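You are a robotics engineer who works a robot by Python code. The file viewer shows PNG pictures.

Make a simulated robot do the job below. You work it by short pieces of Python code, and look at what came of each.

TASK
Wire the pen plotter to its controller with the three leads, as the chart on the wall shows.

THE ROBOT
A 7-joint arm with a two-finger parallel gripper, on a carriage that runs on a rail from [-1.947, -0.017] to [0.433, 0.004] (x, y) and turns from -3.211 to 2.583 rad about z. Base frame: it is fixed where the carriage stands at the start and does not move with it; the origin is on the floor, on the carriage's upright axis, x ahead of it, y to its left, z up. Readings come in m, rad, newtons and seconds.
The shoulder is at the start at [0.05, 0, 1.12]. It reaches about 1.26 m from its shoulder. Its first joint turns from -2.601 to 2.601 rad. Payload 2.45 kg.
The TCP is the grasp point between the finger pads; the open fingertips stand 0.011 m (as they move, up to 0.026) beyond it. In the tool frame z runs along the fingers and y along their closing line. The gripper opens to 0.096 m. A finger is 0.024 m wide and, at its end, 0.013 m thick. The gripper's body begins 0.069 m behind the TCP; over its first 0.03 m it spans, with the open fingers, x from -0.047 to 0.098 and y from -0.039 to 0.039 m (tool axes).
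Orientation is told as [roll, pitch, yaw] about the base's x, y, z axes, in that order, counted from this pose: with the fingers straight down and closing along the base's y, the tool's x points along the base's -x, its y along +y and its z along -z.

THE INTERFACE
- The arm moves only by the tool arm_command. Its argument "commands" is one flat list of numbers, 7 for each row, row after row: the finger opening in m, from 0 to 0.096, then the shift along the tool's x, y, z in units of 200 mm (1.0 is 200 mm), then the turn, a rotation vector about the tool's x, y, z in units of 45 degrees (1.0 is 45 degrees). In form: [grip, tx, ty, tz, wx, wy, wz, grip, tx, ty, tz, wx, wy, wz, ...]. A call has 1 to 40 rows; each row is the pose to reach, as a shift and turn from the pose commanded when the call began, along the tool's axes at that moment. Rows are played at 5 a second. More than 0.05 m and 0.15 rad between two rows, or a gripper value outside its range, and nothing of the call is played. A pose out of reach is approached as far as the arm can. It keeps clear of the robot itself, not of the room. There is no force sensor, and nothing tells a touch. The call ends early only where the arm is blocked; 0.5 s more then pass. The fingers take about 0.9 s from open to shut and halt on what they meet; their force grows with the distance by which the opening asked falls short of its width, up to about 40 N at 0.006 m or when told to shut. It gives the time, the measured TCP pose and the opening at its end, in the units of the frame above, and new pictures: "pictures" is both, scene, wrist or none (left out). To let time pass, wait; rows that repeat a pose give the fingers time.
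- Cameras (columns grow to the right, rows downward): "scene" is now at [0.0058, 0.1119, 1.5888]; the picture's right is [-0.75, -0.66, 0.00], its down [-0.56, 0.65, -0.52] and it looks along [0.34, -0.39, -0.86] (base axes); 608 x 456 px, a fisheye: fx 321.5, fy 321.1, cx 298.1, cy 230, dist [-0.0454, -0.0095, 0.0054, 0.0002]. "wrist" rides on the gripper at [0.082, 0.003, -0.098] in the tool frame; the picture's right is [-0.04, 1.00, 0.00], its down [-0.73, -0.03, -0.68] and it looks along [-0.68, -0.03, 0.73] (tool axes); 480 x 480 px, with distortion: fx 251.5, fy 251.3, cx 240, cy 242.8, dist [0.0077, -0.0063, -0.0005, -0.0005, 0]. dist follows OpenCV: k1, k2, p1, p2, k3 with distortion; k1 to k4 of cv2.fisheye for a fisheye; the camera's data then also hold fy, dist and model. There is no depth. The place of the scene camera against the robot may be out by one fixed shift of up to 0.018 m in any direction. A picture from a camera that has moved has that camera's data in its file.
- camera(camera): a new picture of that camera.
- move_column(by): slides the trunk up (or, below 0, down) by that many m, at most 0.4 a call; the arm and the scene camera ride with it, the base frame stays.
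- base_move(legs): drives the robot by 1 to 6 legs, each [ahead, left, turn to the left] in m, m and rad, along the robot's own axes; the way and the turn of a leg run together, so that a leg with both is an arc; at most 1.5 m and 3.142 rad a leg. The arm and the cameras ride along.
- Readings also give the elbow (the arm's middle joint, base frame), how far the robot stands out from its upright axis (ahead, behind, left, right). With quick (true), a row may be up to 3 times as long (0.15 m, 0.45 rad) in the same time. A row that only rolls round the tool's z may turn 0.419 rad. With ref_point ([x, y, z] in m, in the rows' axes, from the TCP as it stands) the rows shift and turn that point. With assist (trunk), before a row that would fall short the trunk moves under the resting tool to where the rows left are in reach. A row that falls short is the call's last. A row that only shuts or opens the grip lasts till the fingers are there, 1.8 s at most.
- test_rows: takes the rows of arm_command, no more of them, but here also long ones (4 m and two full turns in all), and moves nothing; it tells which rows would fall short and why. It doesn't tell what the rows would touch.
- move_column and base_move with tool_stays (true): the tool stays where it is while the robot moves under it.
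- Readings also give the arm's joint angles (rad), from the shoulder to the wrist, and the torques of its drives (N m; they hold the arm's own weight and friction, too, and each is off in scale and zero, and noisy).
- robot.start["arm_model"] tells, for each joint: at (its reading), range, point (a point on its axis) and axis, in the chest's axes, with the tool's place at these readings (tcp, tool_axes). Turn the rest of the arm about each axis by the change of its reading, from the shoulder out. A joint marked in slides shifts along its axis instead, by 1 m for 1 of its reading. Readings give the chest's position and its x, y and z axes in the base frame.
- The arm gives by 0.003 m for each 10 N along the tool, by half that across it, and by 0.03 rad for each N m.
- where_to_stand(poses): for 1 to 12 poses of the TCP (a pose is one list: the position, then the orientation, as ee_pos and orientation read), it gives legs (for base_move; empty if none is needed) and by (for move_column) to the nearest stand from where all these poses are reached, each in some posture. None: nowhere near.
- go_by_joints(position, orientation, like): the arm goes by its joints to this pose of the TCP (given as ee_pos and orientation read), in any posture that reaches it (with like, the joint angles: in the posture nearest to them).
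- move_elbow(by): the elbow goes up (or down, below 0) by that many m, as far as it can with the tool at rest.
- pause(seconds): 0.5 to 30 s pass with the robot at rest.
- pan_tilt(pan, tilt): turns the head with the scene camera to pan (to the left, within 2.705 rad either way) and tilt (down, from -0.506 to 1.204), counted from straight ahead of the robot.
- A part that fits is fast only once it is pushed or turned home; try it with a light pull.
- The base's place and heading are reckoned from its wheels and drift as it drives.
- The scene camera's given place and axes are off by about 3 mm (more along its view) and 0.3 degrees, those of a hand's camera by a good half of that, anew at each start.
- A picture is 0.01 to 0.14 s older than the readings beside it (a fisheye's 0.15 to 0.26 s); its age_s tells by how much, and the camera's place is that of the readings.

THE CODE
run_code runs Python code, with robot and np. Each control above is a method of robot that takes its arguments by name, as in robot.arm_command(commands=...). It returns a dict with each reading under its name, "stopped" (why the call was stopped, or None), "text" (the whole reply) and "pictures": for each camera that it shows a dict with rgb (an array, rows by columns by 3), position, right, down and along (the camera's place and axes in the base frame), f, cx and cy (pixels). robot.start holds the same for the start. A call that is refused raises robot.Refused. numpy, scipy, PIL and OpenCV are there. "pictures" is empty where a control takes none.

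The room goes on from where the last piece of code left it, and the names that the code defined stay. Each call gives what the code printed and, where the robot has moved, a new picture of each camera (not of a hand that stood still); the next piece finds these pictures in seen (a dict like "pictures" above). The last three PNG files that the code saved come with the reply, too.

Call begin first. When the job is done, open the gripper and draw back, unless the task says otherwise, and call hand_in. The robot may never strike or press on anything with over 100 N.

Request:
begin()

```text
The code runs in /workdir/runs/start0.
time_s: 0.0
ee_pos: [0.8796, -0.2451, 1.1231]
orientation: [0.001, 0.0, 0.0]
grip_width: 0.096
joint angles: [0.286, 1.82, 0.216, 0.216, 0.0, -1.819, -0.286]
joint torques: [1.82, 21.25, 7.54, 4.23, -0.73, 0.08, 0.24]
elbow: [0.7849, -0.2194, 1.3143]
trunk travel left (down, up): [-0.625, 0.085]
robot x, y, heading: [0.0005, -0.0007, 0.001]
stands out: [0.927, 2.158, 0.274, 0.313]
chest position: [-0.0005, -0.0003, 1.1207]
chest axes: [[1.0, 0.0, 0.0], [0.0, 1.0, 0.0], [0.0, 0.0, 1.0]]
head pan, tilt: [-0.853, 1.028]
at 0 s; pictures: scene, wrist
```

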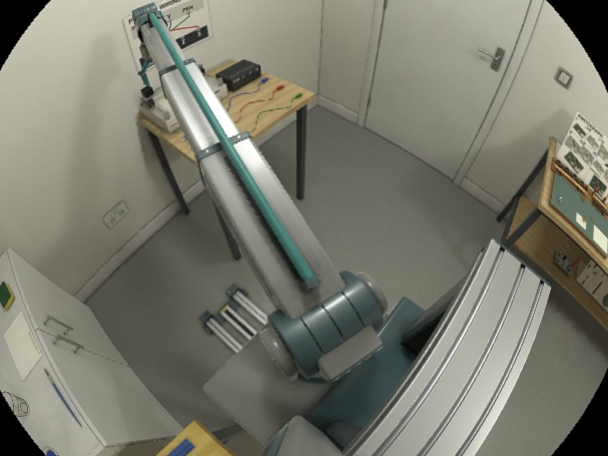

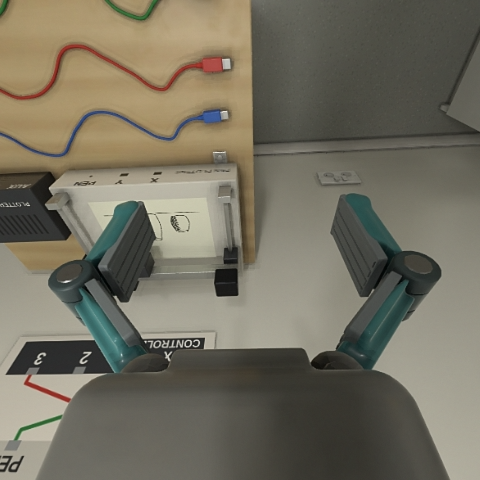

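```python
import cv2, json
from PIL import Image
s=robot.start
for k,v in s.items():
    if k!='pictures': print(k, v)
for n,p in s['pictures'].items():
    print(n,{k:v for k,v in p.items() if k!='rgb'})
Image.fromarray(s['pictures']['scene']['rgb']).resize((1216*1,912),Image.LANCZOS).save('a.png')
Image.fromarray(s['pictures']['wrist']['rgb']).rotate(180).resize((960,960),Image.LANCZOS).save('b.png')
```

```text
stopped None
text time_s: 0.0
ee_pos: [0.8796, -0.2451, 1.1231]
orientation: [0.001, 0.0, 0.0]
grip_width: 0.096
joint angles: [0.286, 1.82, 0.216, 0.216, 0.0, -1.819, -0.286]
joint torques: [1.82, 21.25, 7.54, 4.23, -0.73, 0.08, 0.24]
elbow: [0.7849, -0.2194, 1.3143]
trunk travel left (down, up): [-0.625, 0.085]
robot x, y, heading: [0.0005, -0.0007, 0.001]
stands out: [0.927, 2.158, 0.274, 0.313]
chest position: [-0.0005, -0.0003, 1.1207]
chest axes: [[1.0, 0.0, 0.0], [0.0, 1.0, 0.0], [0.0, 0.0, 1.0]]
head pan, tilt: [-0.853, 1.028]
time_s 0.0
ee_pos [0.8796, -0.2451, 1.1231]
orientation [0.001, 0.0, 0.0]
grip_width 0.096
joint angles [0.286, 1.82, 0.216, 0.216, 0.0, -1.819, -0.286]
joint torques [1.82, 21.25, 7.54, 4.23, -0.73, 0.08, 0.24]
elbow [0.7849, -0.2194, 1.3143]
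trunk travel left (down, up) [-0.625, 0.085]
robot x, y, heading [0.0005, -0.0007, 0.001]
stands out [0.927, 2.158, 0.274, 0.313]
chest position [-0.0005, -0.0003, 1.1207]
chest axes [[1.0, 0.0, 0.0], [0.0, 1.0, 0.0], [0.0, 0.0, 1.0]]
head pan, tilt [-0.853, 1.028]
arm_model {'at': [0.28571, 1.81951, 0.21625, 0.21625, 0.0, -1.81951, -0.28571], 'range': [[-2.56563, 2.56563], [0.66323, 2.40855], [0.0, 0.29671], [0.0, 0.29671], [-2.86234, 2.86234], [-2.00713, 2.00713], [-3.00197, 3.00197]], 'point': [[0.05, 0.0, -0.13], [0.05, 0.0, 0.0], [0.5673, -0.152, 0.137], [0.7871, -0.2166, 0.1951], [0.7871, -0.2166, 0.1951], [0.8801, -0.2439, 0.2198], [0.8801, -0.2439, 0.1548]], 'axis': [[0.0, 0.0, -1.0], [-0.2819, -0.9594, 0.0], [0.9299, -0.2732, 0.2462], [0.9299, -0.2732, 0.2462], [0.9299, -0.2732, 0.2462], [-0.2819, -0.9594, 0.0001], [0.0, -0.0001, -1.0]], 'slides': [False, False, True, True, False, False, False], 'tcp': [0.8801, -0.2439, 0.0032], 'tool_axes': [[-1.0, 0.0, 0.0], [0.0, 1.0, -0.0001], [0.0, -0.0001, -1.0]]}
scene {'position': array([0.0058, 0.1119, 1.5888]), 'right': array([-0.7536, -0.6573,  0.    ]), 'down': array([-0.5628,  0.6452, -0.5167]), 'along': array([ 0.3396, -0.3894, -0.8562]), 'f': 321.5, 'cx': 298.1, 'cy': 230.0, 'fy': 321.1, 'dist': array([-0.0454, -0.0095,  0.0054,  0.0002]), 'model': 'fisheye', 'age_s': 0.216}
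wrist {'position': array([ 0.7986, -0.2408,  1.2215]), 'right': array([ 0.039 ,  0.9992, -0.0012]), 'down': array([ 0.7336, -0.0278,  0.6791]), 'along': array([ 0.6785, -0.0274, -0.734 ]), 'f': 251.5, 'cx': 240.0, 'cy': 242.8, 'fy': 251.3, 'dist': array([ 0.0077, -0.0063, -0.0005, -0.0005,  0.    ]), 'model': 'radial', 'age_s': 0.025}
at 0 s; pictures: a.png, b.png
```

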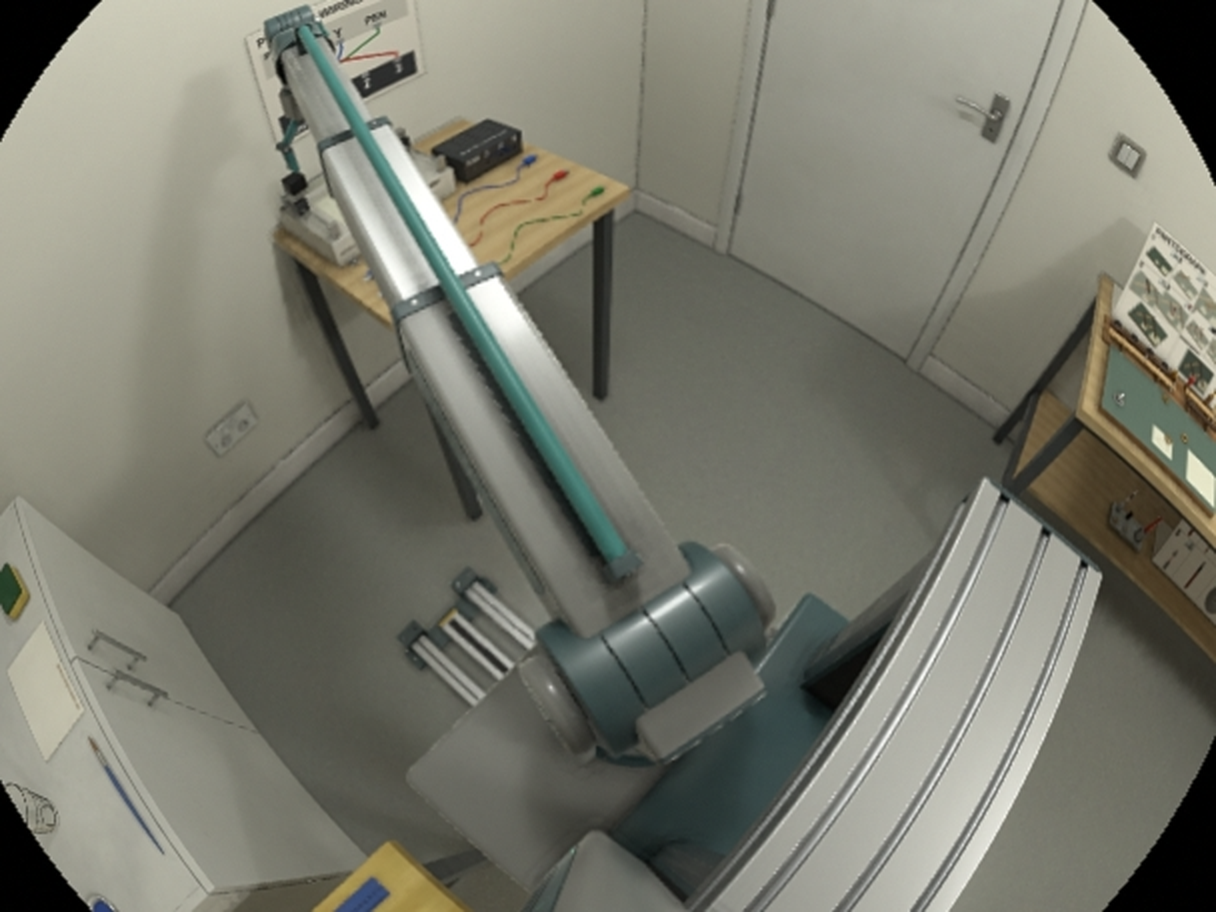

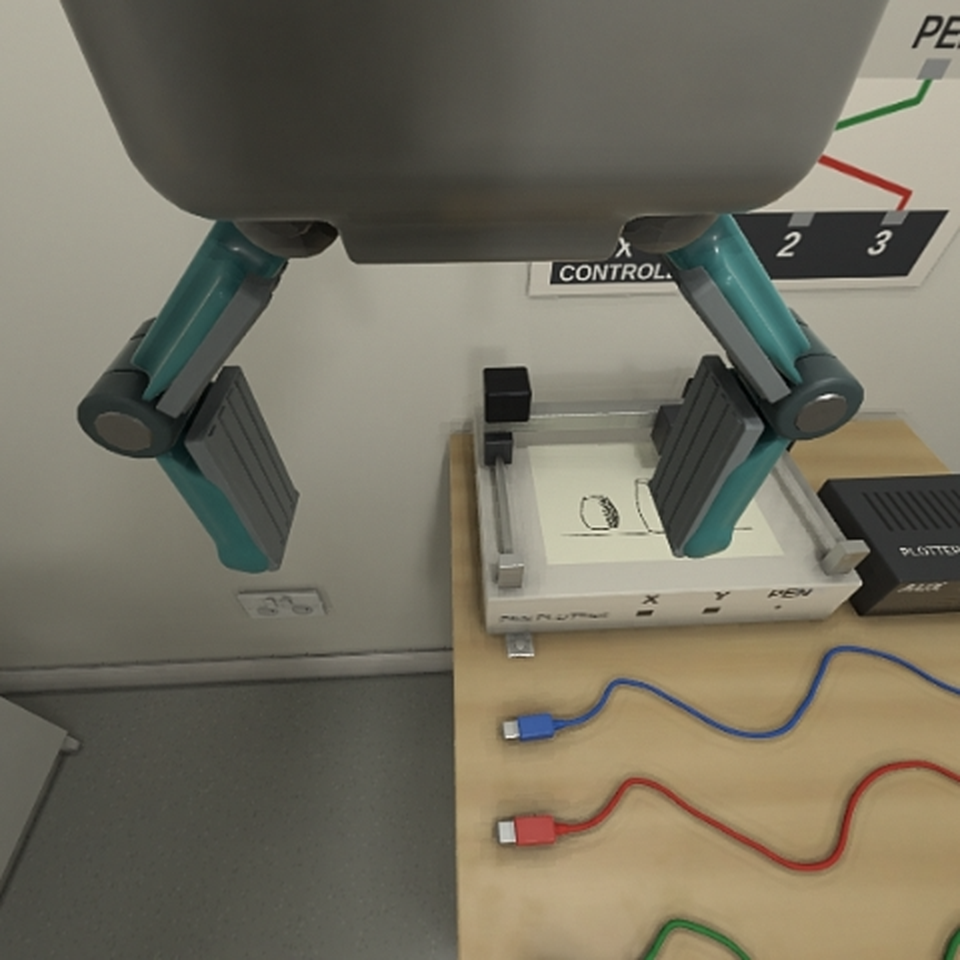

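```python
from scipy.spatial.transform import Rotation as Rot
R0=np.array([[-1,0,0],[0,1,0],[0,0,-1.]])
def o2R(o): return Rot.from_euler('xyz',o).as_matrix()@R0
def R2o(R): return Rot.from_matrix(R@R0.T).as_euler('xyz')
S={'p':np.array(s['ee_pos']),'R':o2R(s['orientation']),'g':0.096,'last':s}
LOG=[]
def upd(r):
    S['last']=r
    return r
def meas():
    r=S['last']; return np.array(r['ee_pos']),o2R(r['orientation'])
def resync():
    S['p'],S['R']=meas()
def brief(r):
    print('t',r['time_s'],'pos',r['ee_pos'],'ori',r['orientation'],'g',r['grip_width'],'q',r['joint angles'],'tq',r['joint torques'],'stop',r['stopped'])
def rows_to(p,R,g,step,astep,p0=None,Rs=None,minrows=1):
    p0=S['p'] if p0 is None else p0; Rs=S['R'] if Rs is None else Rs
    d=Rs.T@(np.array(p)-p0); w=Rot.from_matrix(Rs.T@R).as_rotvec()
    n=max(minrows,int(np.ceil(max(np.linalg.norm(d)/step,np.linalg.norm(w)/astep))))
    return [[g,*(d*i/n/0.2),*(w*i/n/(np.pi/4))] for i in range(1,n+1)]
def go(p=None,o=None,R=None,g=None,step=0.03,astep=0.1,pics=None,verbose=True,hold=0,**kw):
    p=S['p'].copy() if p is None else np.array(p,float)
    if R is None: R=S['R'].copy() if o is None else o2R(o)
    if g is None: g=S['g']
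    while True:
        rows=rows_to(p,R,g,step,astep)
        last=len(rows)+hold<=40
        rows=rows[:40] if not last else rows+[rows[-1]]*hold
        a=dict(commands=[float(x) for r_ in rows for x in r_],**kw)
        if pics and last: a['pictures']=pics
        r=upd(robot.arm_command(**a))
        e=np.array(rows[-1])
        S['p']=S['p']+S['R']@(e[1:4]*0.2); S['R']=S['R']@Rot.from_rotvec(e[4:7]*np.pi/4).as_matrix(); S['g']=g
        if r['stopped']:
            print('STOPPED',r['text']); resync(); break
        if last: break
    if verbose: brief(r)
    return r
def save(pic,name,scale=2,rot=False,crop=None):
    im=Image.fromarray(pic['rgb'])
    if crop: im=im.crop(crop)
    im=im.resize((int(im.width*scale),int(im.height*scale)),Image.BICUBIC)
    if rot: im=im.rotate(180)
    im.save(name)
def camM(pic): return np.array([pic['right'],pic['down'],pic['along']]).T
def K(pic): return np.array([[pic['f'],0,pic['cx']],[0,pic['fy'],pic['cy']],[0,0,1.]])
def ray(pic,u,v):
    pt=np.array([[[u,v]]],float)
    if pic['model']=='fisheye': x=cv2.fisheye.undistortPoints(pt,K(pic),np.array(pic['dist']))[0,0]
    else: x=cv2.undistortPoints(pt,K(pic),np.array(pic['dist']))[0,0]
    d=camM(pic)@np.array([x[0],x[1],1]); return np.array(pic['position']),d/np.linalg.norm(d)
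def proj(pic,P):
    P=np.atleast_2d(np.array(P,float)); X=(P-np.array(pic['position']))@camM(pic)
    if pic['model']=='fisheye': uv=cv2.fisheye.projectPoints(X[None],np.zeros(3),np.zeros(3),K(pic),np.array(pic['dist']))[0][0]
    else: uv=cv2.projectPoints(X,np.zeros(3),np.zeros(3),K(pic),np.array(pic['dist']))[0][:,0]
    return uv
def onplane(pic,u,v,z=None,n=None,c=None):
    o,d=ray(pic,u,v)
    if n is None: n=np.array([0,0,1.]); c=z
    return o+d*(c-o@n)/(d@n)
def tri(obs):
    A=np.zeros((3,3));b=np.zeros(3)
    for pic,u,v in obs:
        o,d=ray(pic,u,v); M=np.eye(3)-np.outer(d,d); A+=M;b+=M@o
    P=np.linalg.solve(A,b)
    return P,[np.round(proj(pic,P)[0]-[u,v],1) for pic,u,v in obs]
np.set_printoptions(precision=4,suppress=True,linewidth=160)
P={}
P['w0']=s['pictures']['wrist'];P['s0']=s['pictures']['scene']
r=go([0.72,-0.50,1.2],[0,-0.35,0],pics='both')
P['w1']=r['pictures']['wrist'];P['s1']=r['pictures']['scene']
save(P['w1'],'a.png',rot=True)
```

```text
t 2.8 pos [0.7172, -0.4981, 1.2005] ori [0.002, -0.35, 0.003] g 0.096 q [0.698, 1.922, 0.183, 0.183, 0.225, -1.648, -0.653] tq [2.02, 19.11, 11.06, 6.36, -0.39, 0.65, 0.25] stop None
at 3 s; pictures: scene, wrist, a.png
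```

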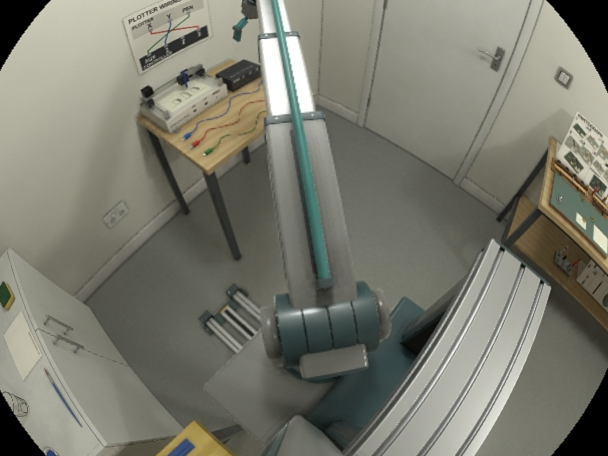

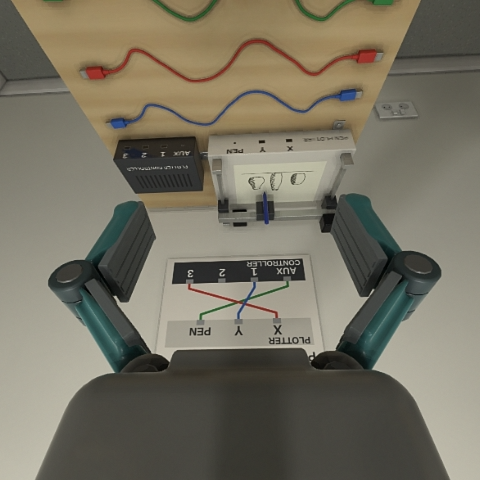

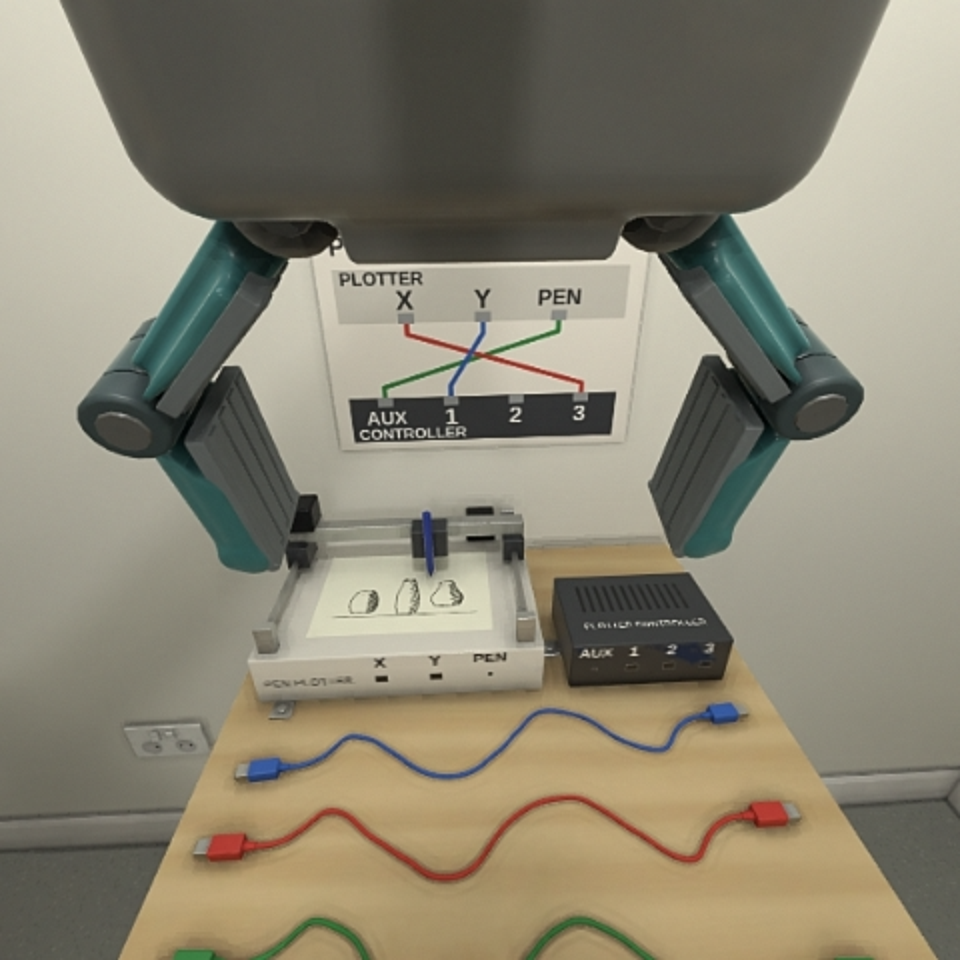

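```python
f=lambda x,y:(479.5-(x+0.0)/2+0.25,479.5-y/2+0.25)
for n,a,b in [('redL',(533,830),(227,846)),('blueL',(536,727),(264,770)),('X',(644,613),(381,679)),('Y',(711,610),(435,676)),('PEN',(778,607),(490,673)),('screw',(520,646),(281,711)),('plotBL',(487,632),(256,703))]:
    print(n,tri([(P['w0'],*f(*a)),(P['w1'],*f(*b))]))
```

```text
redL (array([ 0.854 , -0.281 ,  0.7898]), [array([ 0.1, -0.3]), array([-0.1,  0.2])])
blueL (array([ 0.9201, -0.2903,  0.7908]), [array([ 0.3, -0.7]), array([-0.4,  0.6])])
X (array([ 1.0029, -0.3934,  0.8135]), [array([ 0.2, -0.5]), array([-0.2,  0.4])])
Y (array([ 1.0031, -0.4526,  0.8146]), [array([ 0.2, -0.4]), array([-0.1,  0.4])])
PEN (array([ 1.0043, -0.5132,  0.8142]), [array([ 0.1, -0.3]), array([-0.1,  0.2])])
screw (array([ 0.9884, -0.2843,  0.7872]), [array([ 0.3, -0.6]), array([-0.3,  0.5])])
plotBL (array([ 1.0001, -0.2547,  0.7892]), [array([ 0.7, -1.4]), array([-0.9,  1.2])])
at 3 s; pictures: none, as the robot has not moved
```

```python
for n,uv in [('redR',(772,813)),('blueR',(724,712)),('tableFR',(936,958)),('tableFL',(122,958))]:
    print(n,onplane(P['w1'],*f(*uv),0.79))
for n,uv in [('AUX',(595,669)),('1',(632,666)),('2',(668,666)),('3',(705,664))]:
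    print(n,onplane(P['w1'],*f(*uv),0.814))
print(onplane(P['s1'],208,172,0.785))
r=go([0.80,-0.52,1.15],[0,0,0])
r=upd(robot.base_move(legs=[[0.32,0,0]],tool_stays=True)); print(r['text']); resync()
```

```text
redR [ 0.8606 -0.7547  0.79  ]
blueR [ 0.9625 -0.7598  0.79  ]
tableFR [ 0.7583 -0.8174  0.79  ]
tableFL [ 0.7817 -0.2342  0.79  ]
AUX [ 1.004  -0.6297  0.814 ]
1 [ 1.0063 -0.6718  0.814 ]
2 [ 1.0045 -0.7117  0.814 ]
3 [ 1.0055 -0.7537  0.814 ]
[ 0.7118 -0.2259  0.785 ]
t 4.1 pos [0.8013, -0.5194, 1.1515] ori [-0.004, 0.0, -0.003] g 0.096 q [0.606, 1.836, 0.243, 0.243, -0.003, -1.834, -0.604] tq [1.63, 21.62, 8.02, 4.81, -0.66, 0.1, 0.31] stop None
time_s: 11.3
ee_pos: [0.8061, -0.5235, 1.152]
orientation: [-0.005, -0.001, -0.007]
grip_width: 0.096
joint angles: [0.88, 1.922, 0.131, 0.131, -0.002, -1.918, -0.88]
joint torques: [3.54, 15.73, 10.87, 7.22, -0.49, 0.03, 0.24]
elbow: [0.7468, -0.4519, 1.3338]
trunk travel left (down, up): [-0.625, 0.085]
robot x, y, heading: [0.3285, 0.0028, -0.001]
stands out: [0.534, 2.487, 0.274, 0.593]
chest position: [0.328, 0.0014, 1.1197]
chest axes: [[1.0, -0.0059, 0.0002], [0.0059, 1.0, 0.0], [-0.0002, 0.0, 1.0]]
head pan, tilt: [-0.853, 1.028]
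at 11 s; pictures: scene, wrist
```

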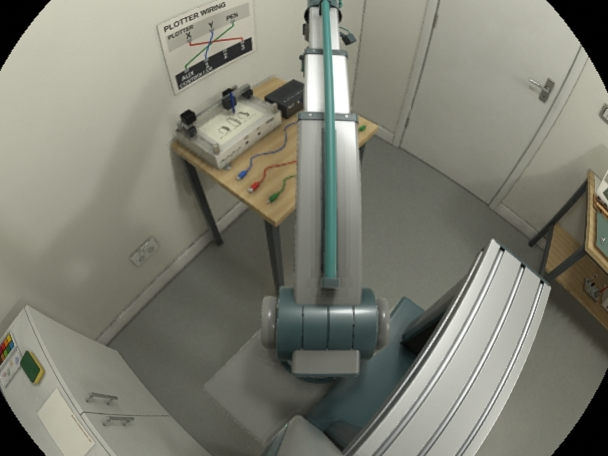

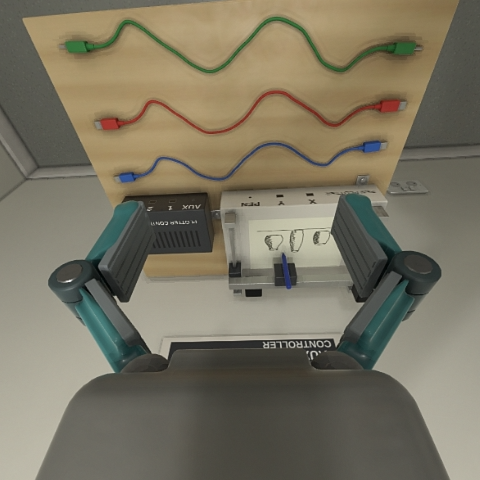

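```python
P['w2']=seen['wrist']
def snap(name):
    r=robot.camera(camera='wrist'); p=r['pictures']['wrist']; 
    p['ee']=np.array(S['last']['ee_pos']); p['o']=np.array(S['last']['orientation']); p['g']=S['last']['grip_width']
    if 'ee_pos' in r: p['ee']=np.array(r['ee_pos']); p['o']=np.array(r['orientation']); p['g']=r['grip_width']
    P[name]=p; return p
go([0.95,-0.455,0.89],[0,-0.35,0],hold=2); save(snap('pl1'),'a.png',rot=True)
go([0.95,-0.69,0.89],[0,-0.35,0],hold=2); save(snap('ct1'),'b.png',rot=True)
```

```text
t 14.1 pos [0.9508, -0.4554, 0.8896] ori [-0.001, -0.349, -0.003] g 0.096 q [0.737, 1.532, 0.108, 0.108, 0.241, -1.276, -0.78] tq [1.63, 16.56, -1.59, -1.7, -0.29, 0.49, 0.16] stop None
t 16.3 pos [0.9535, -0.6866, 0.8887] ori [0.002, -0.351, 0.0] g 0.096 q [0.937, 1.538, 0.197, 0.197, 0.29, -1.339, -0.983] tq [1.75, 20.34, -0.64, -1.47, -0.29, 0.47, 0.31] stop None
at 16 s; pictures: scene, wrist, a.png, b.png
```

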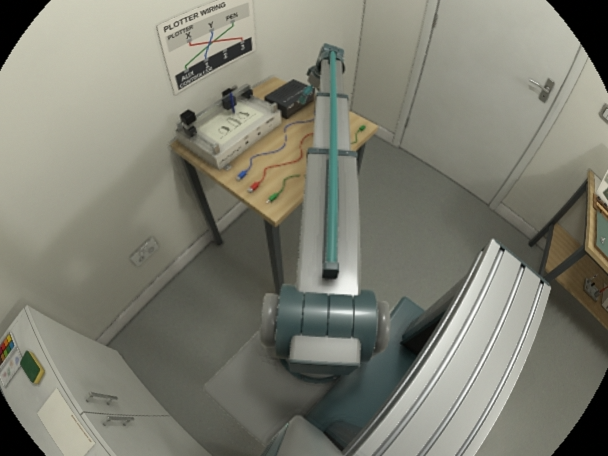

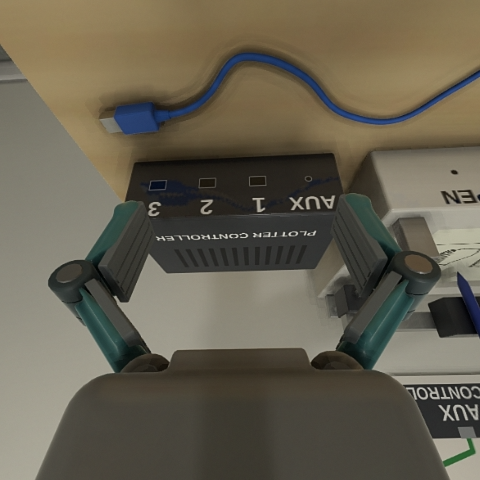

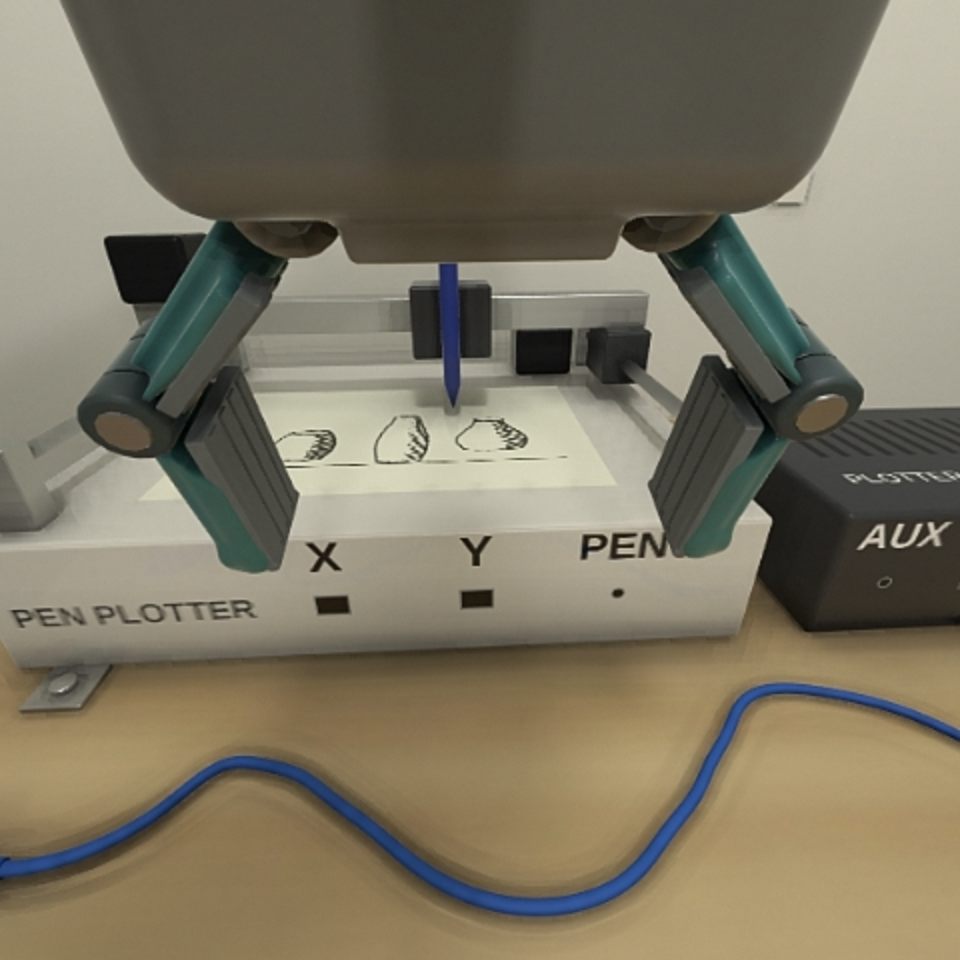

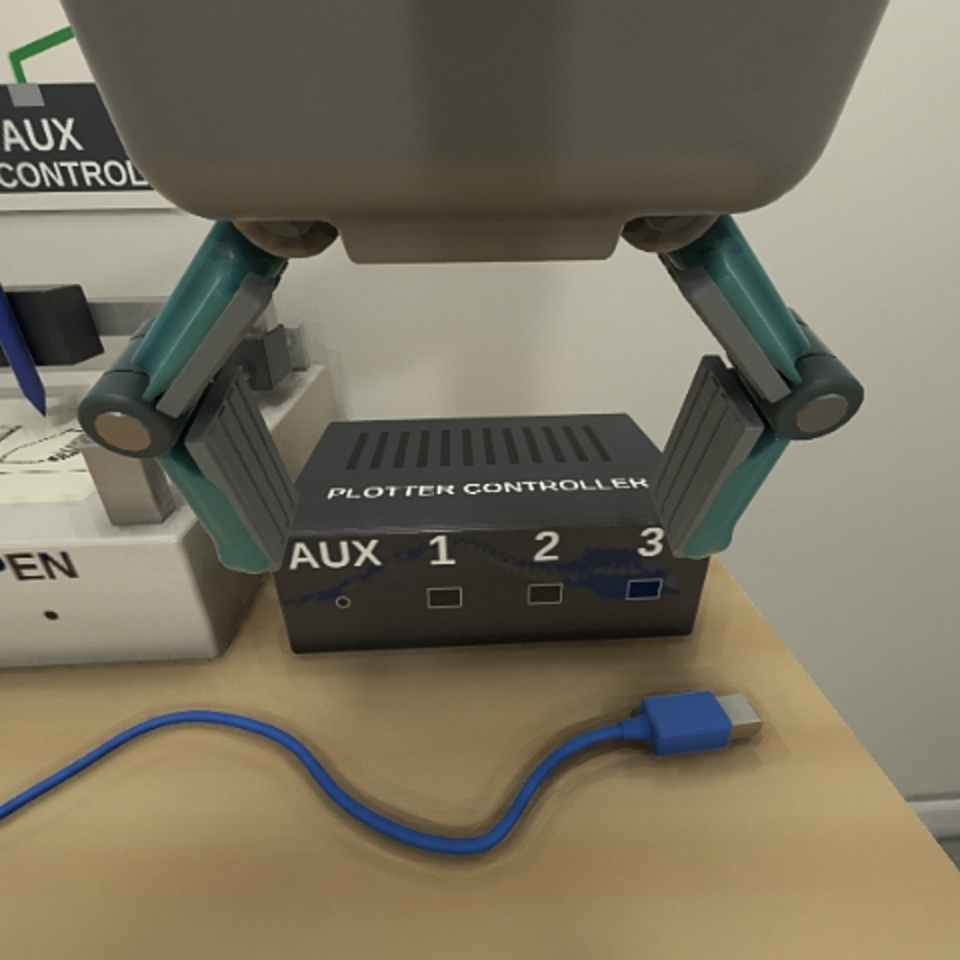

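```python
def goabs(p=None,o=None,R=None,**kw):
    # trust the measured pose as the commanded one
    if p is None: p=S['p'].copy()
    if R is None: R=S['R'].copy() if o is None else o2R(o)
    resync()
    return go(p,R=R,**kw)
goabs([0.93,-0.72,0.93],[0,0,0])
goabs([0.91,-0.76,0.87],[0,-0.3,np.pi/2],hold=2); save(snap('e1'),'a.png',rot=True)
goabs([0.80,-0.76,0.87],[0,-0.3,np.pi/2],hold=2); save(snap('e2'),'b.png',rot=True)
```

```text
t 17.7 pos [0.9284, -0.7203, 0.9277] ori [-0.006, -0.001, 0.001] g 0.096 q [0.915, 1.6, 0.223, 0.223, -0.002, -1.595, -0.922] tq [0.92, 22.48, 1.35, 0.08, -0.65, -0.09, 0.31] stop None
t 21.4 pos [0.9083, -0.7624, 0.8717] ori [-0.003, -0.304, 1.568] g 0.096 q [0.997, 1.527, 0.264, 0.264, 0.169, -1.782, -2.557] tq [2.4, 23.1, -1.29, -1.0, -0.37, -0.5, 0.25] stop None
t 22.8 pos [0.8007, -0.7585, 0.871] ori [0.004, -0.298, 1.574] g 0.096 q [1.091, 1.525, 0.234, 0.234, 0.134, -1.794, -2.66] tq [2.24, 22.5, -0.73, -1.88, -0.48, -0.46, 0.31] stop None
at 23 s; pictures: scene, wrist, a.png, b.png
```

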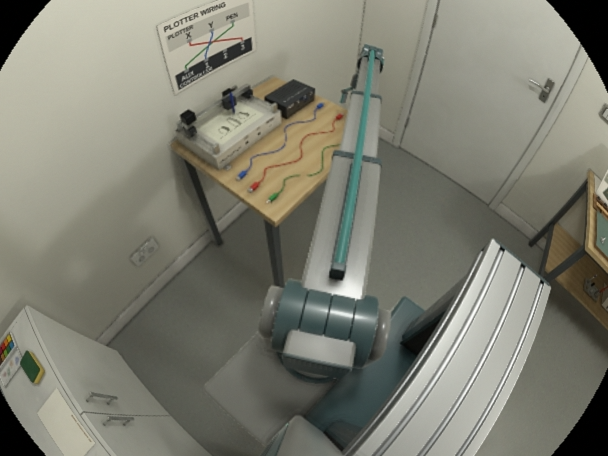

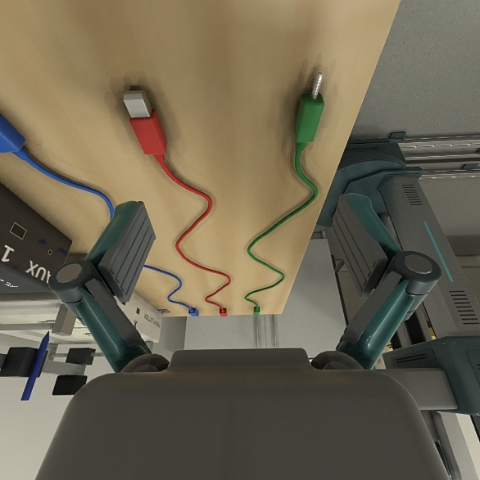

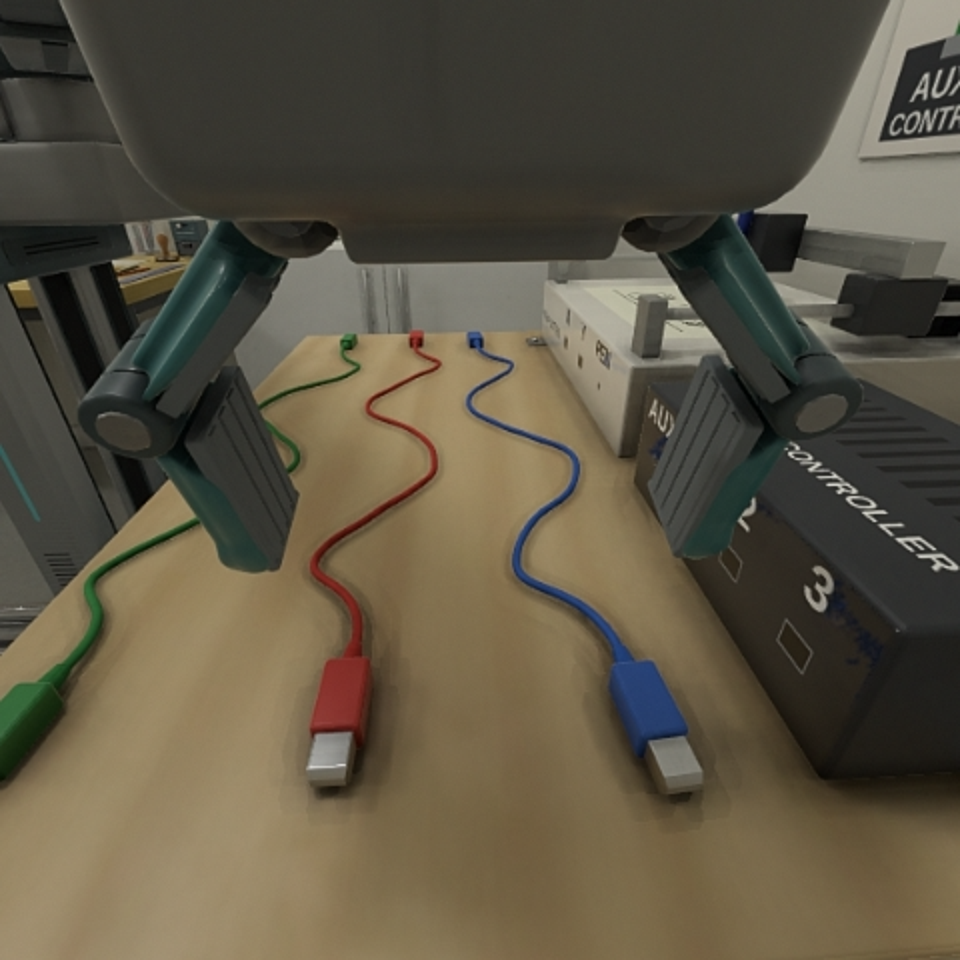

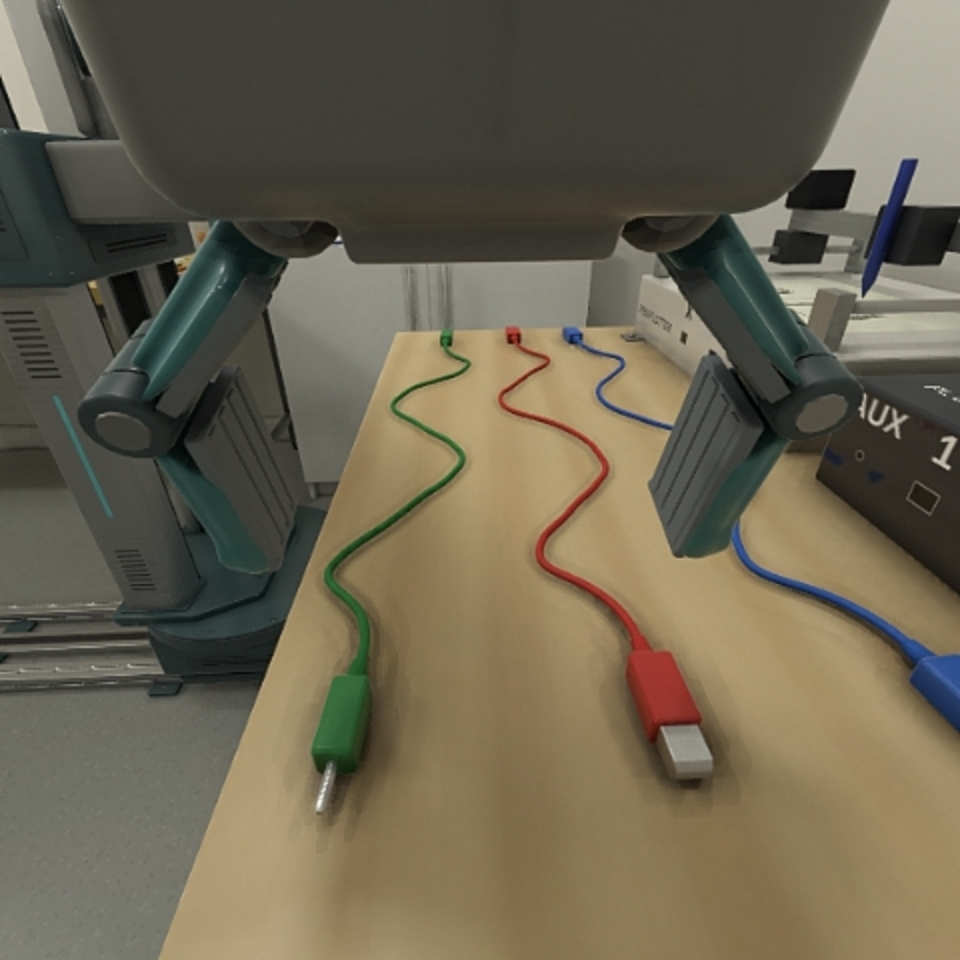

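```python
def zoom(pic,u,v,w=40,h=None,sc=10,pts=None,lines=None,grid=True,gamma=1.0):
    # upright (rotated 180) zoom about original pixel (u,v); tick labels are ORIGINAL pixel coords
    h=h or w
    W,H=int(2*w*sc),int(2*h*sc)
    M=np.array([[-sc,0,W/2+sc*u],[0,-sc,H/2+sc*v]],float)
    im=pic['rgb']
    if gamma!=1: im=(255*(im/255.)**gamma).astype(np.uint8)
    im=cv2.warpAffine(np.ascontiguousarray(im),M,(W,H),flags=cv2.INTER_CUBIC)
    T=lambda a:(M@np.array([a[0],a[1],1]))
    if grid:
        for x in range(int(np.ceil((u-w)/10))*10,int(u+w)+1,10):
            X=int(round(T((x,v))[0])); cv2.line(im,(X,0),(X,8),(255,255,0),1); cv2.putText(im,str(x),(X-14,22),0,0.45,(255,255,0),1)
        for y in range(int(np.ceil((v-h)/10))*10,int(v+h)+1,10):
            Y=int(round(T((u,y))[1])); cv2.line(im,(0,Y),(8,Y),(255,255,0),1); cv2.putText(im,str(y),(10,Y+5),0,0.45,(255,255,0),1)
    if pts is not None:
        for a in pts: cv2.circle(im,tuple(int(round(x*16)) for x in T(a)),32,(255,0,255),-1,cv2.LINE_AA,4)
    if lines is not None:
        for l in lines:
            c=l[2] if len(l)>2 else (0,255,255)
            cv2.line(im,tuple(int(round(x*16)) for x in T(l[0])),tuple(int(round(x*16)) for x in T(l[1])),c,1,cv2.LINE_AA,4)
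    return im
def out(ims,name):
    if isinstance(ims,list):
        H=max(i.shape[0] for i in ims)
        ims=np.hstack([np.pad(i,((0,H-i.shape[0]),(0,4),(0,0))) for i in ims])
    Image.fromarray(ims).save(name)
out([zoom(P['e1'],312,118,30,45),zoom(P['e1'],150,118,30,45)],'a.png')
out([zoom(P['e2'],310,108,30,45),zoom(P['e2'],143,122,30,45)],'b.png')
out(np.vstack([zoom(P['pl1'],240,180,95,20,7),zoom(P['ct1'],235,182,95,20,7,gamma=0.6)]),'c.png')
```

```text
at 23 s; pictures: a.png, b.png, c.png
```

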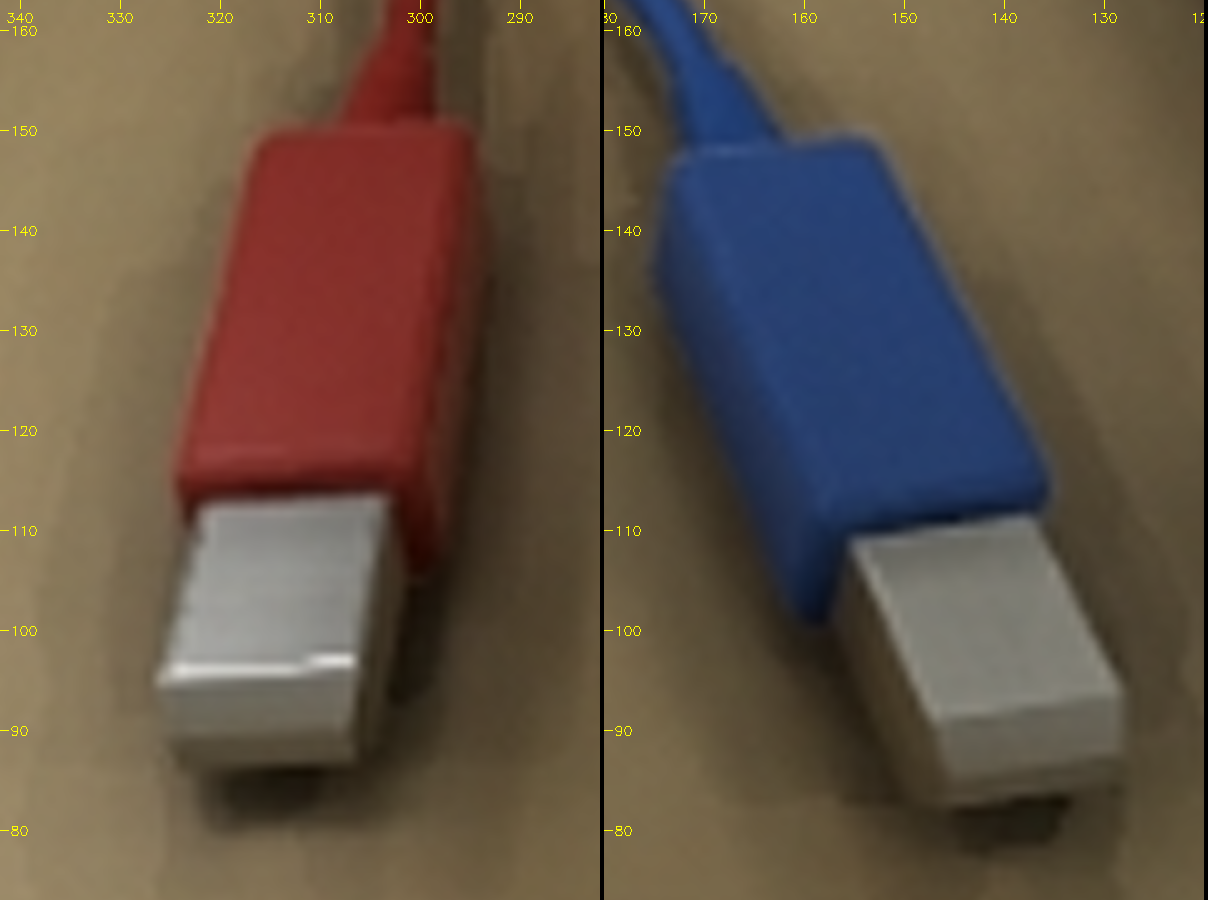

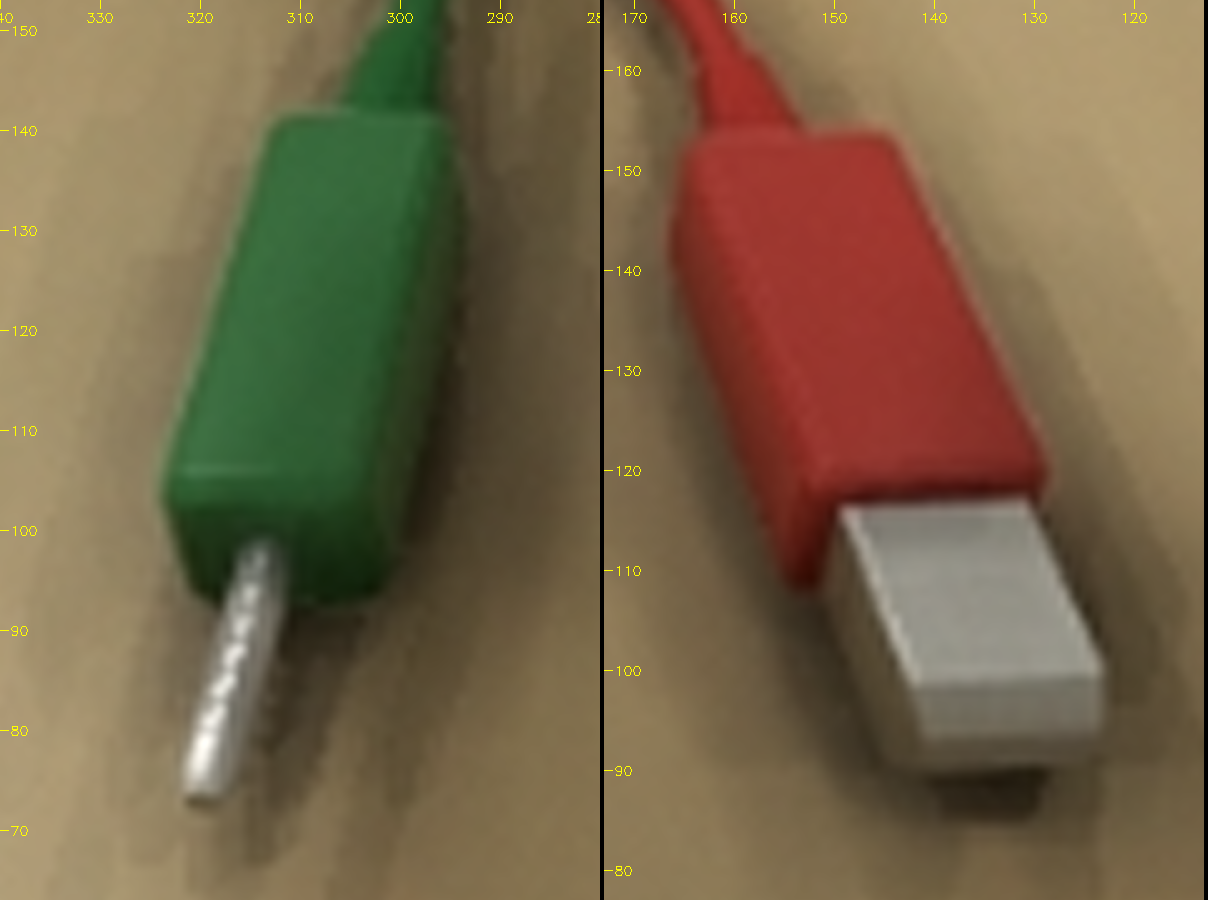

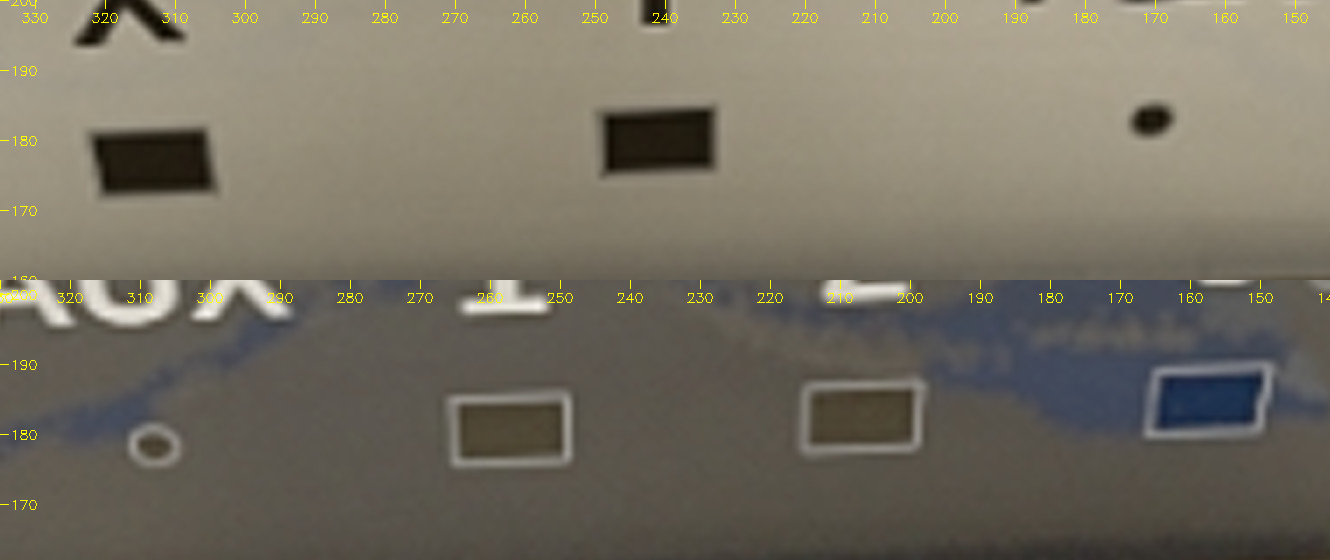

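```python
for n in ['pl1','ct1','e1','e2']:
    p=P[n]; R=o2R(p['o'])
    print(n,R.T@(p['position']-p['ee']),Rot.from_matrix(R.T@camM(p)).as_rotvec(),p['position'])
r=robot.camera(camera='wrist'); print(r['text']); print(r['pictures']['wrist']['position'])
a=r['pictures']['wrist']['rgb'].astype(float); print((a-P['e2']['rgb']).std())
print(S['p'],R2o(S['R']))
for i in range(3):
    r=upd(robot.pause(seconds=0.5)); brief(r)
```

```text
pl1 [ 0.0813  0.0051 -0.1001] [-0.576  -0.5982  1.5278] [ 0.8402 -0.4499  0.9559]
ct1 [ 0.082   0.0021 -0.0997] [-0.573  -0.5975  1.529 ] [ 0.8422 -0.6847  0.9541]
e1 [ 0.0821  0.0029 -0.0972] [-0.5754 -0.5971  1.5274] [ 0.9048 -0.8698  0.9399]
e2 [ 0.0816  0.0022 -0.0983] [-0.575  -0.5991  1.5284] [ 0.7992 -0.8654  0.941 ]
taken
[ 0.7992 -0.8654  0.941 ]
1.096666790130069
[ 0.8  -0.76  0.87] [ 0.     -0.3     1.5708]
t 23.3 pos [0.8008, -0.7586, 0.871] ori [0.005, -0.298, 1.574] g 0.096 q [1.091, 1.525, 0.234, 0.234, 0.133, -1.794, -2.66] tq [2.06, 22.3, -0.67, -1.55, -0.51, -0.32, 0.27] stop None
t 23.8 pos [0.8008, -0.7586, 0.871] ori [0.005, -0.298, 1.574] g 0.096 q [1.091, 1.525, 0.234, 0.234, 0.134, -1.794, -2.658] tq [1.87, 21.54, -1.87, -1.14, -0.4, -0.23, 0.32] stop None
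t 24.3 pos [0.8008, -0.7586, 0.871] ori [0.005, -0.298, 1.574] g 0.096 q [1.091, 1.525, 0.234, 0.234, 0.134, -1.794, -2.658] tq [1.45, 22.54, -1.07, -1.79, -0.53, -0.25, 0.28] stop None
at 24 s; pictures: scene, wrist
```

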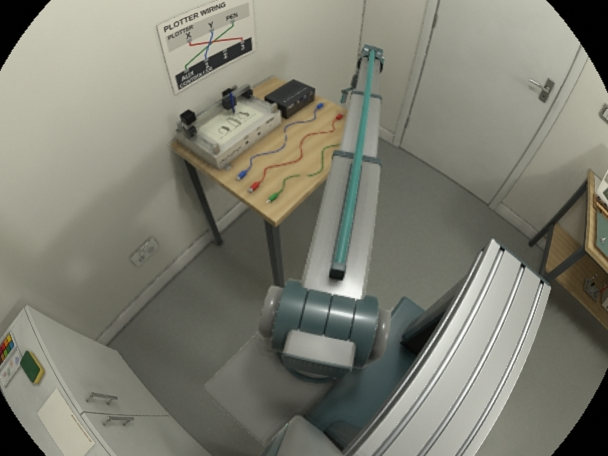

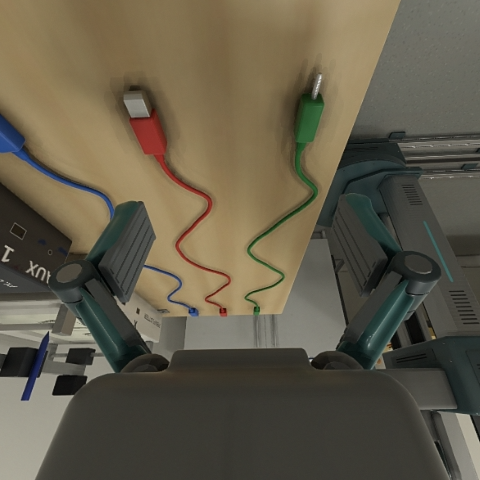

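```python
def snap(name):
    r=robot.camera(camera='wrist'); p=r['pictures']['wrist']; L=S['last']
    p['ee']=np.array(L['ee_pos']); p['o']=np.array(L['orientation']); p['g']=L['grip_width']; p['q']=np.array(L['joint angles'])
    p['cp']=S['p'].copy(); p['cR']=S['R'].copy(); p['chest']=np.array(L['chest position']); p['chestR']=np.array(L['chest axes'])
    P[name]=p; return p
goabs([0.88,-0.72,0.92],[0,-0.3,0])
views=[([0.93,-0.72,0.87],[0,-0.4,0]),([0.96,-0.66,0.85],[0,-0.45,0]),([0.95,-0.58,0.85],[0,-0.4,0]),([0.96,-0.50,0.85],[0,-0.45,0]),([0.95,-0.42,0.85],[0,-0.4,0]),
([0.93,-0.42,0.88],[0,-0.2,-0.5]),([0.88,-0.50,0.87],[0,-0.4,0]),([0.88,-0.60,0.92],[0,-0.2,0]),([0.93,-0.62,0.88],[0,-0.2,0.5]),([0.93,-0.60,0.88],[0,-0.2,-0.5]),([0.93,-0.70,0.88],[0,-0.1,0.5]),([0.97,-0.68,0.91],[0,0,0]),([0.97,-0.46,0.91],[0,0,0])]
for i,(p,o) in enumerate(views):
    go(p,o,hold=3); snap('v%d'%i)
ims=[cv2.resize(P['v%d'%i]['rgb'][::-1,::-1],(320,320),interpolation=cv2.INTER_AREA) for i in range(12)]
out(np.vstack([np.hstack(ims[i*4:i*4+4]) for i in range(3)]),'a.png')
```

```text
t 28.0 pos [0.8802, -0.7214, 0.9195] ori [0.001, -0.296, -0.005] g 0.096 q [1.021, 1.578, 0.194, 0.194, 0.257, -1.426, -1.04] tq [1.75, 20.6, -0.11, -1.08, -0.24, 0.37, 0.23] stop None
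t 29.4 pos [0.9282, -0.7196, 0.871] ori [0.002, -0.397, -0.005] g 0.096 q [0.99, 1.513, 0.201, 0.201, 0.344, -1.306, -1.049] tq [2.3, 21.05, -1.88, -1.44, -0.24, 0.43, 0.32] stop None
t 30.7 pos [0.9613, -0.6615, 0.8538] ori [0.0, -0.446, -0.005] g 0.096 q [0.929, 1.484, 0.183, 0.183, 0.377, -1.229, -1.012] tq [2.04, 20.36, -2.99, -2.88, -0.33, 0.32, 0.21] stop None
t 32.2 pos [0.9499, -0.5814, 0.8522] ori [0.005, -0.404, -0.008] g 0.096 q [0.869, 1.48, 0.152, 0.152, 0.326, -1.232, -0.941] tq [1.83, 19.22, -2.35, -2.36, -0.24, 0.38, 0.32] stop None
t 33.6 pos [0.9612, -0.5028, 0.8503] ori [0.0, -0.448, -0.004] g 0.096 q [0.794, 1.466, 0.124, 0.124, 0.342, -1.164, -0.885] tq [2.32, 16.73, -3.51, -3.31, -0.19, 0.44, 0.29] stop None
t 34.8 pos [0.9508, -0.4234, 0.8504] ori [0.003, -0.401, -0.007] g 0.096 q [0.712, 1.463, 0.096, 0.096, 0.283, -1.168, -0.784] tq [2.26, 16.85, -3.32, -2.98, -0.27, 0.26, 0.26] stop None
t 36.7 pos [0.9296, -0.4213, 0.8806] ori [0.003, -0.201, -0.506] g 0.096 q [0.661, 1.529, 0.096, 0.096, 0.037, -1.332, -0.166] tq [2.01, 15.6, -1.85, -1.5, -0.47, 0.23, 0.37] stop None
t 38.6 pos [0.8811, -0.5015, 0.8714] ori [0.001, -0.399, -0.002] g 0.096 q [0.873, 1.497, 0.098, 0.098, 0.321, -1.25, -0.941] tq [1.84, 15.76, -2.34, -2.47, -0.34, 0.33, 0.22] stop None
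t 40.1 pos [0.8782, -0.6035, 0.9214] ori [0.004, -0.198, -0.002] g 0.096 q [0.916, 1.588, 0.15, 0.15, 0.161, -1.471, -0.929] tq [2.41, 18.33, 1.01, -0.31, -0.43, 0.13, 0.31] stop None
t 42.0 pos [0.9306, -0.6233, 0.8817] ori [0.008, -0.205, 0.496] g 0.096 q [0.892, 1.539, 0.183, 0.183, 0.204, -1.51, -1.403] tq [2.67, 20.22, -0.82, -1.3, -0.31, 0.11, 0.29] stop None
t 44.9 pos [0.9312, -0.6024, 0.8815] ori [-0.001, -0.194, -0.498] g 0.096 q [0.841, 1.536, 0.159, 0.159, 0.068, -1.353, -0.356] tq [1.96, 19.69, -1.17, -1.91, -0.58, 0.31, 0.21] stop None
t 47.8 pos [0.9299, -0.7019, 0.8803] ori [0.004, -0.099, 0.495] g 0.096 q [0.925, 1.543, 0.216, 0.216, 0.099, -1.532, -1.428] tq [1.6, 21.87, -0.9, -1.78, -0.55, 0.1, 0.34] stop None
t 49.7 pos [0.9696, -0.684, 0.9104] ori [-0.001, 0.003, -0.003] g 0.096 q [0.852, 1.58, 0.223, 0.223, -0.002, -1.581, -0.853] tq [2.03, 21.82, 0.69, -0.32, -0.53, 0.11, 0.32] stop None
t 52.1 pos [0.9692, -0.4626, 0.9153] ori [-0.001, 0.003, -0.003] g 0.096 q [0.661, 1.587, 0.147, 0.147, -0.002, -1.587, -0.663] tq [1.42, 18.06, 0.9, -0.58, -0.6, -0.07, 0.32] stop None
at 52 s; pictures: scene, wrist, a.png
```

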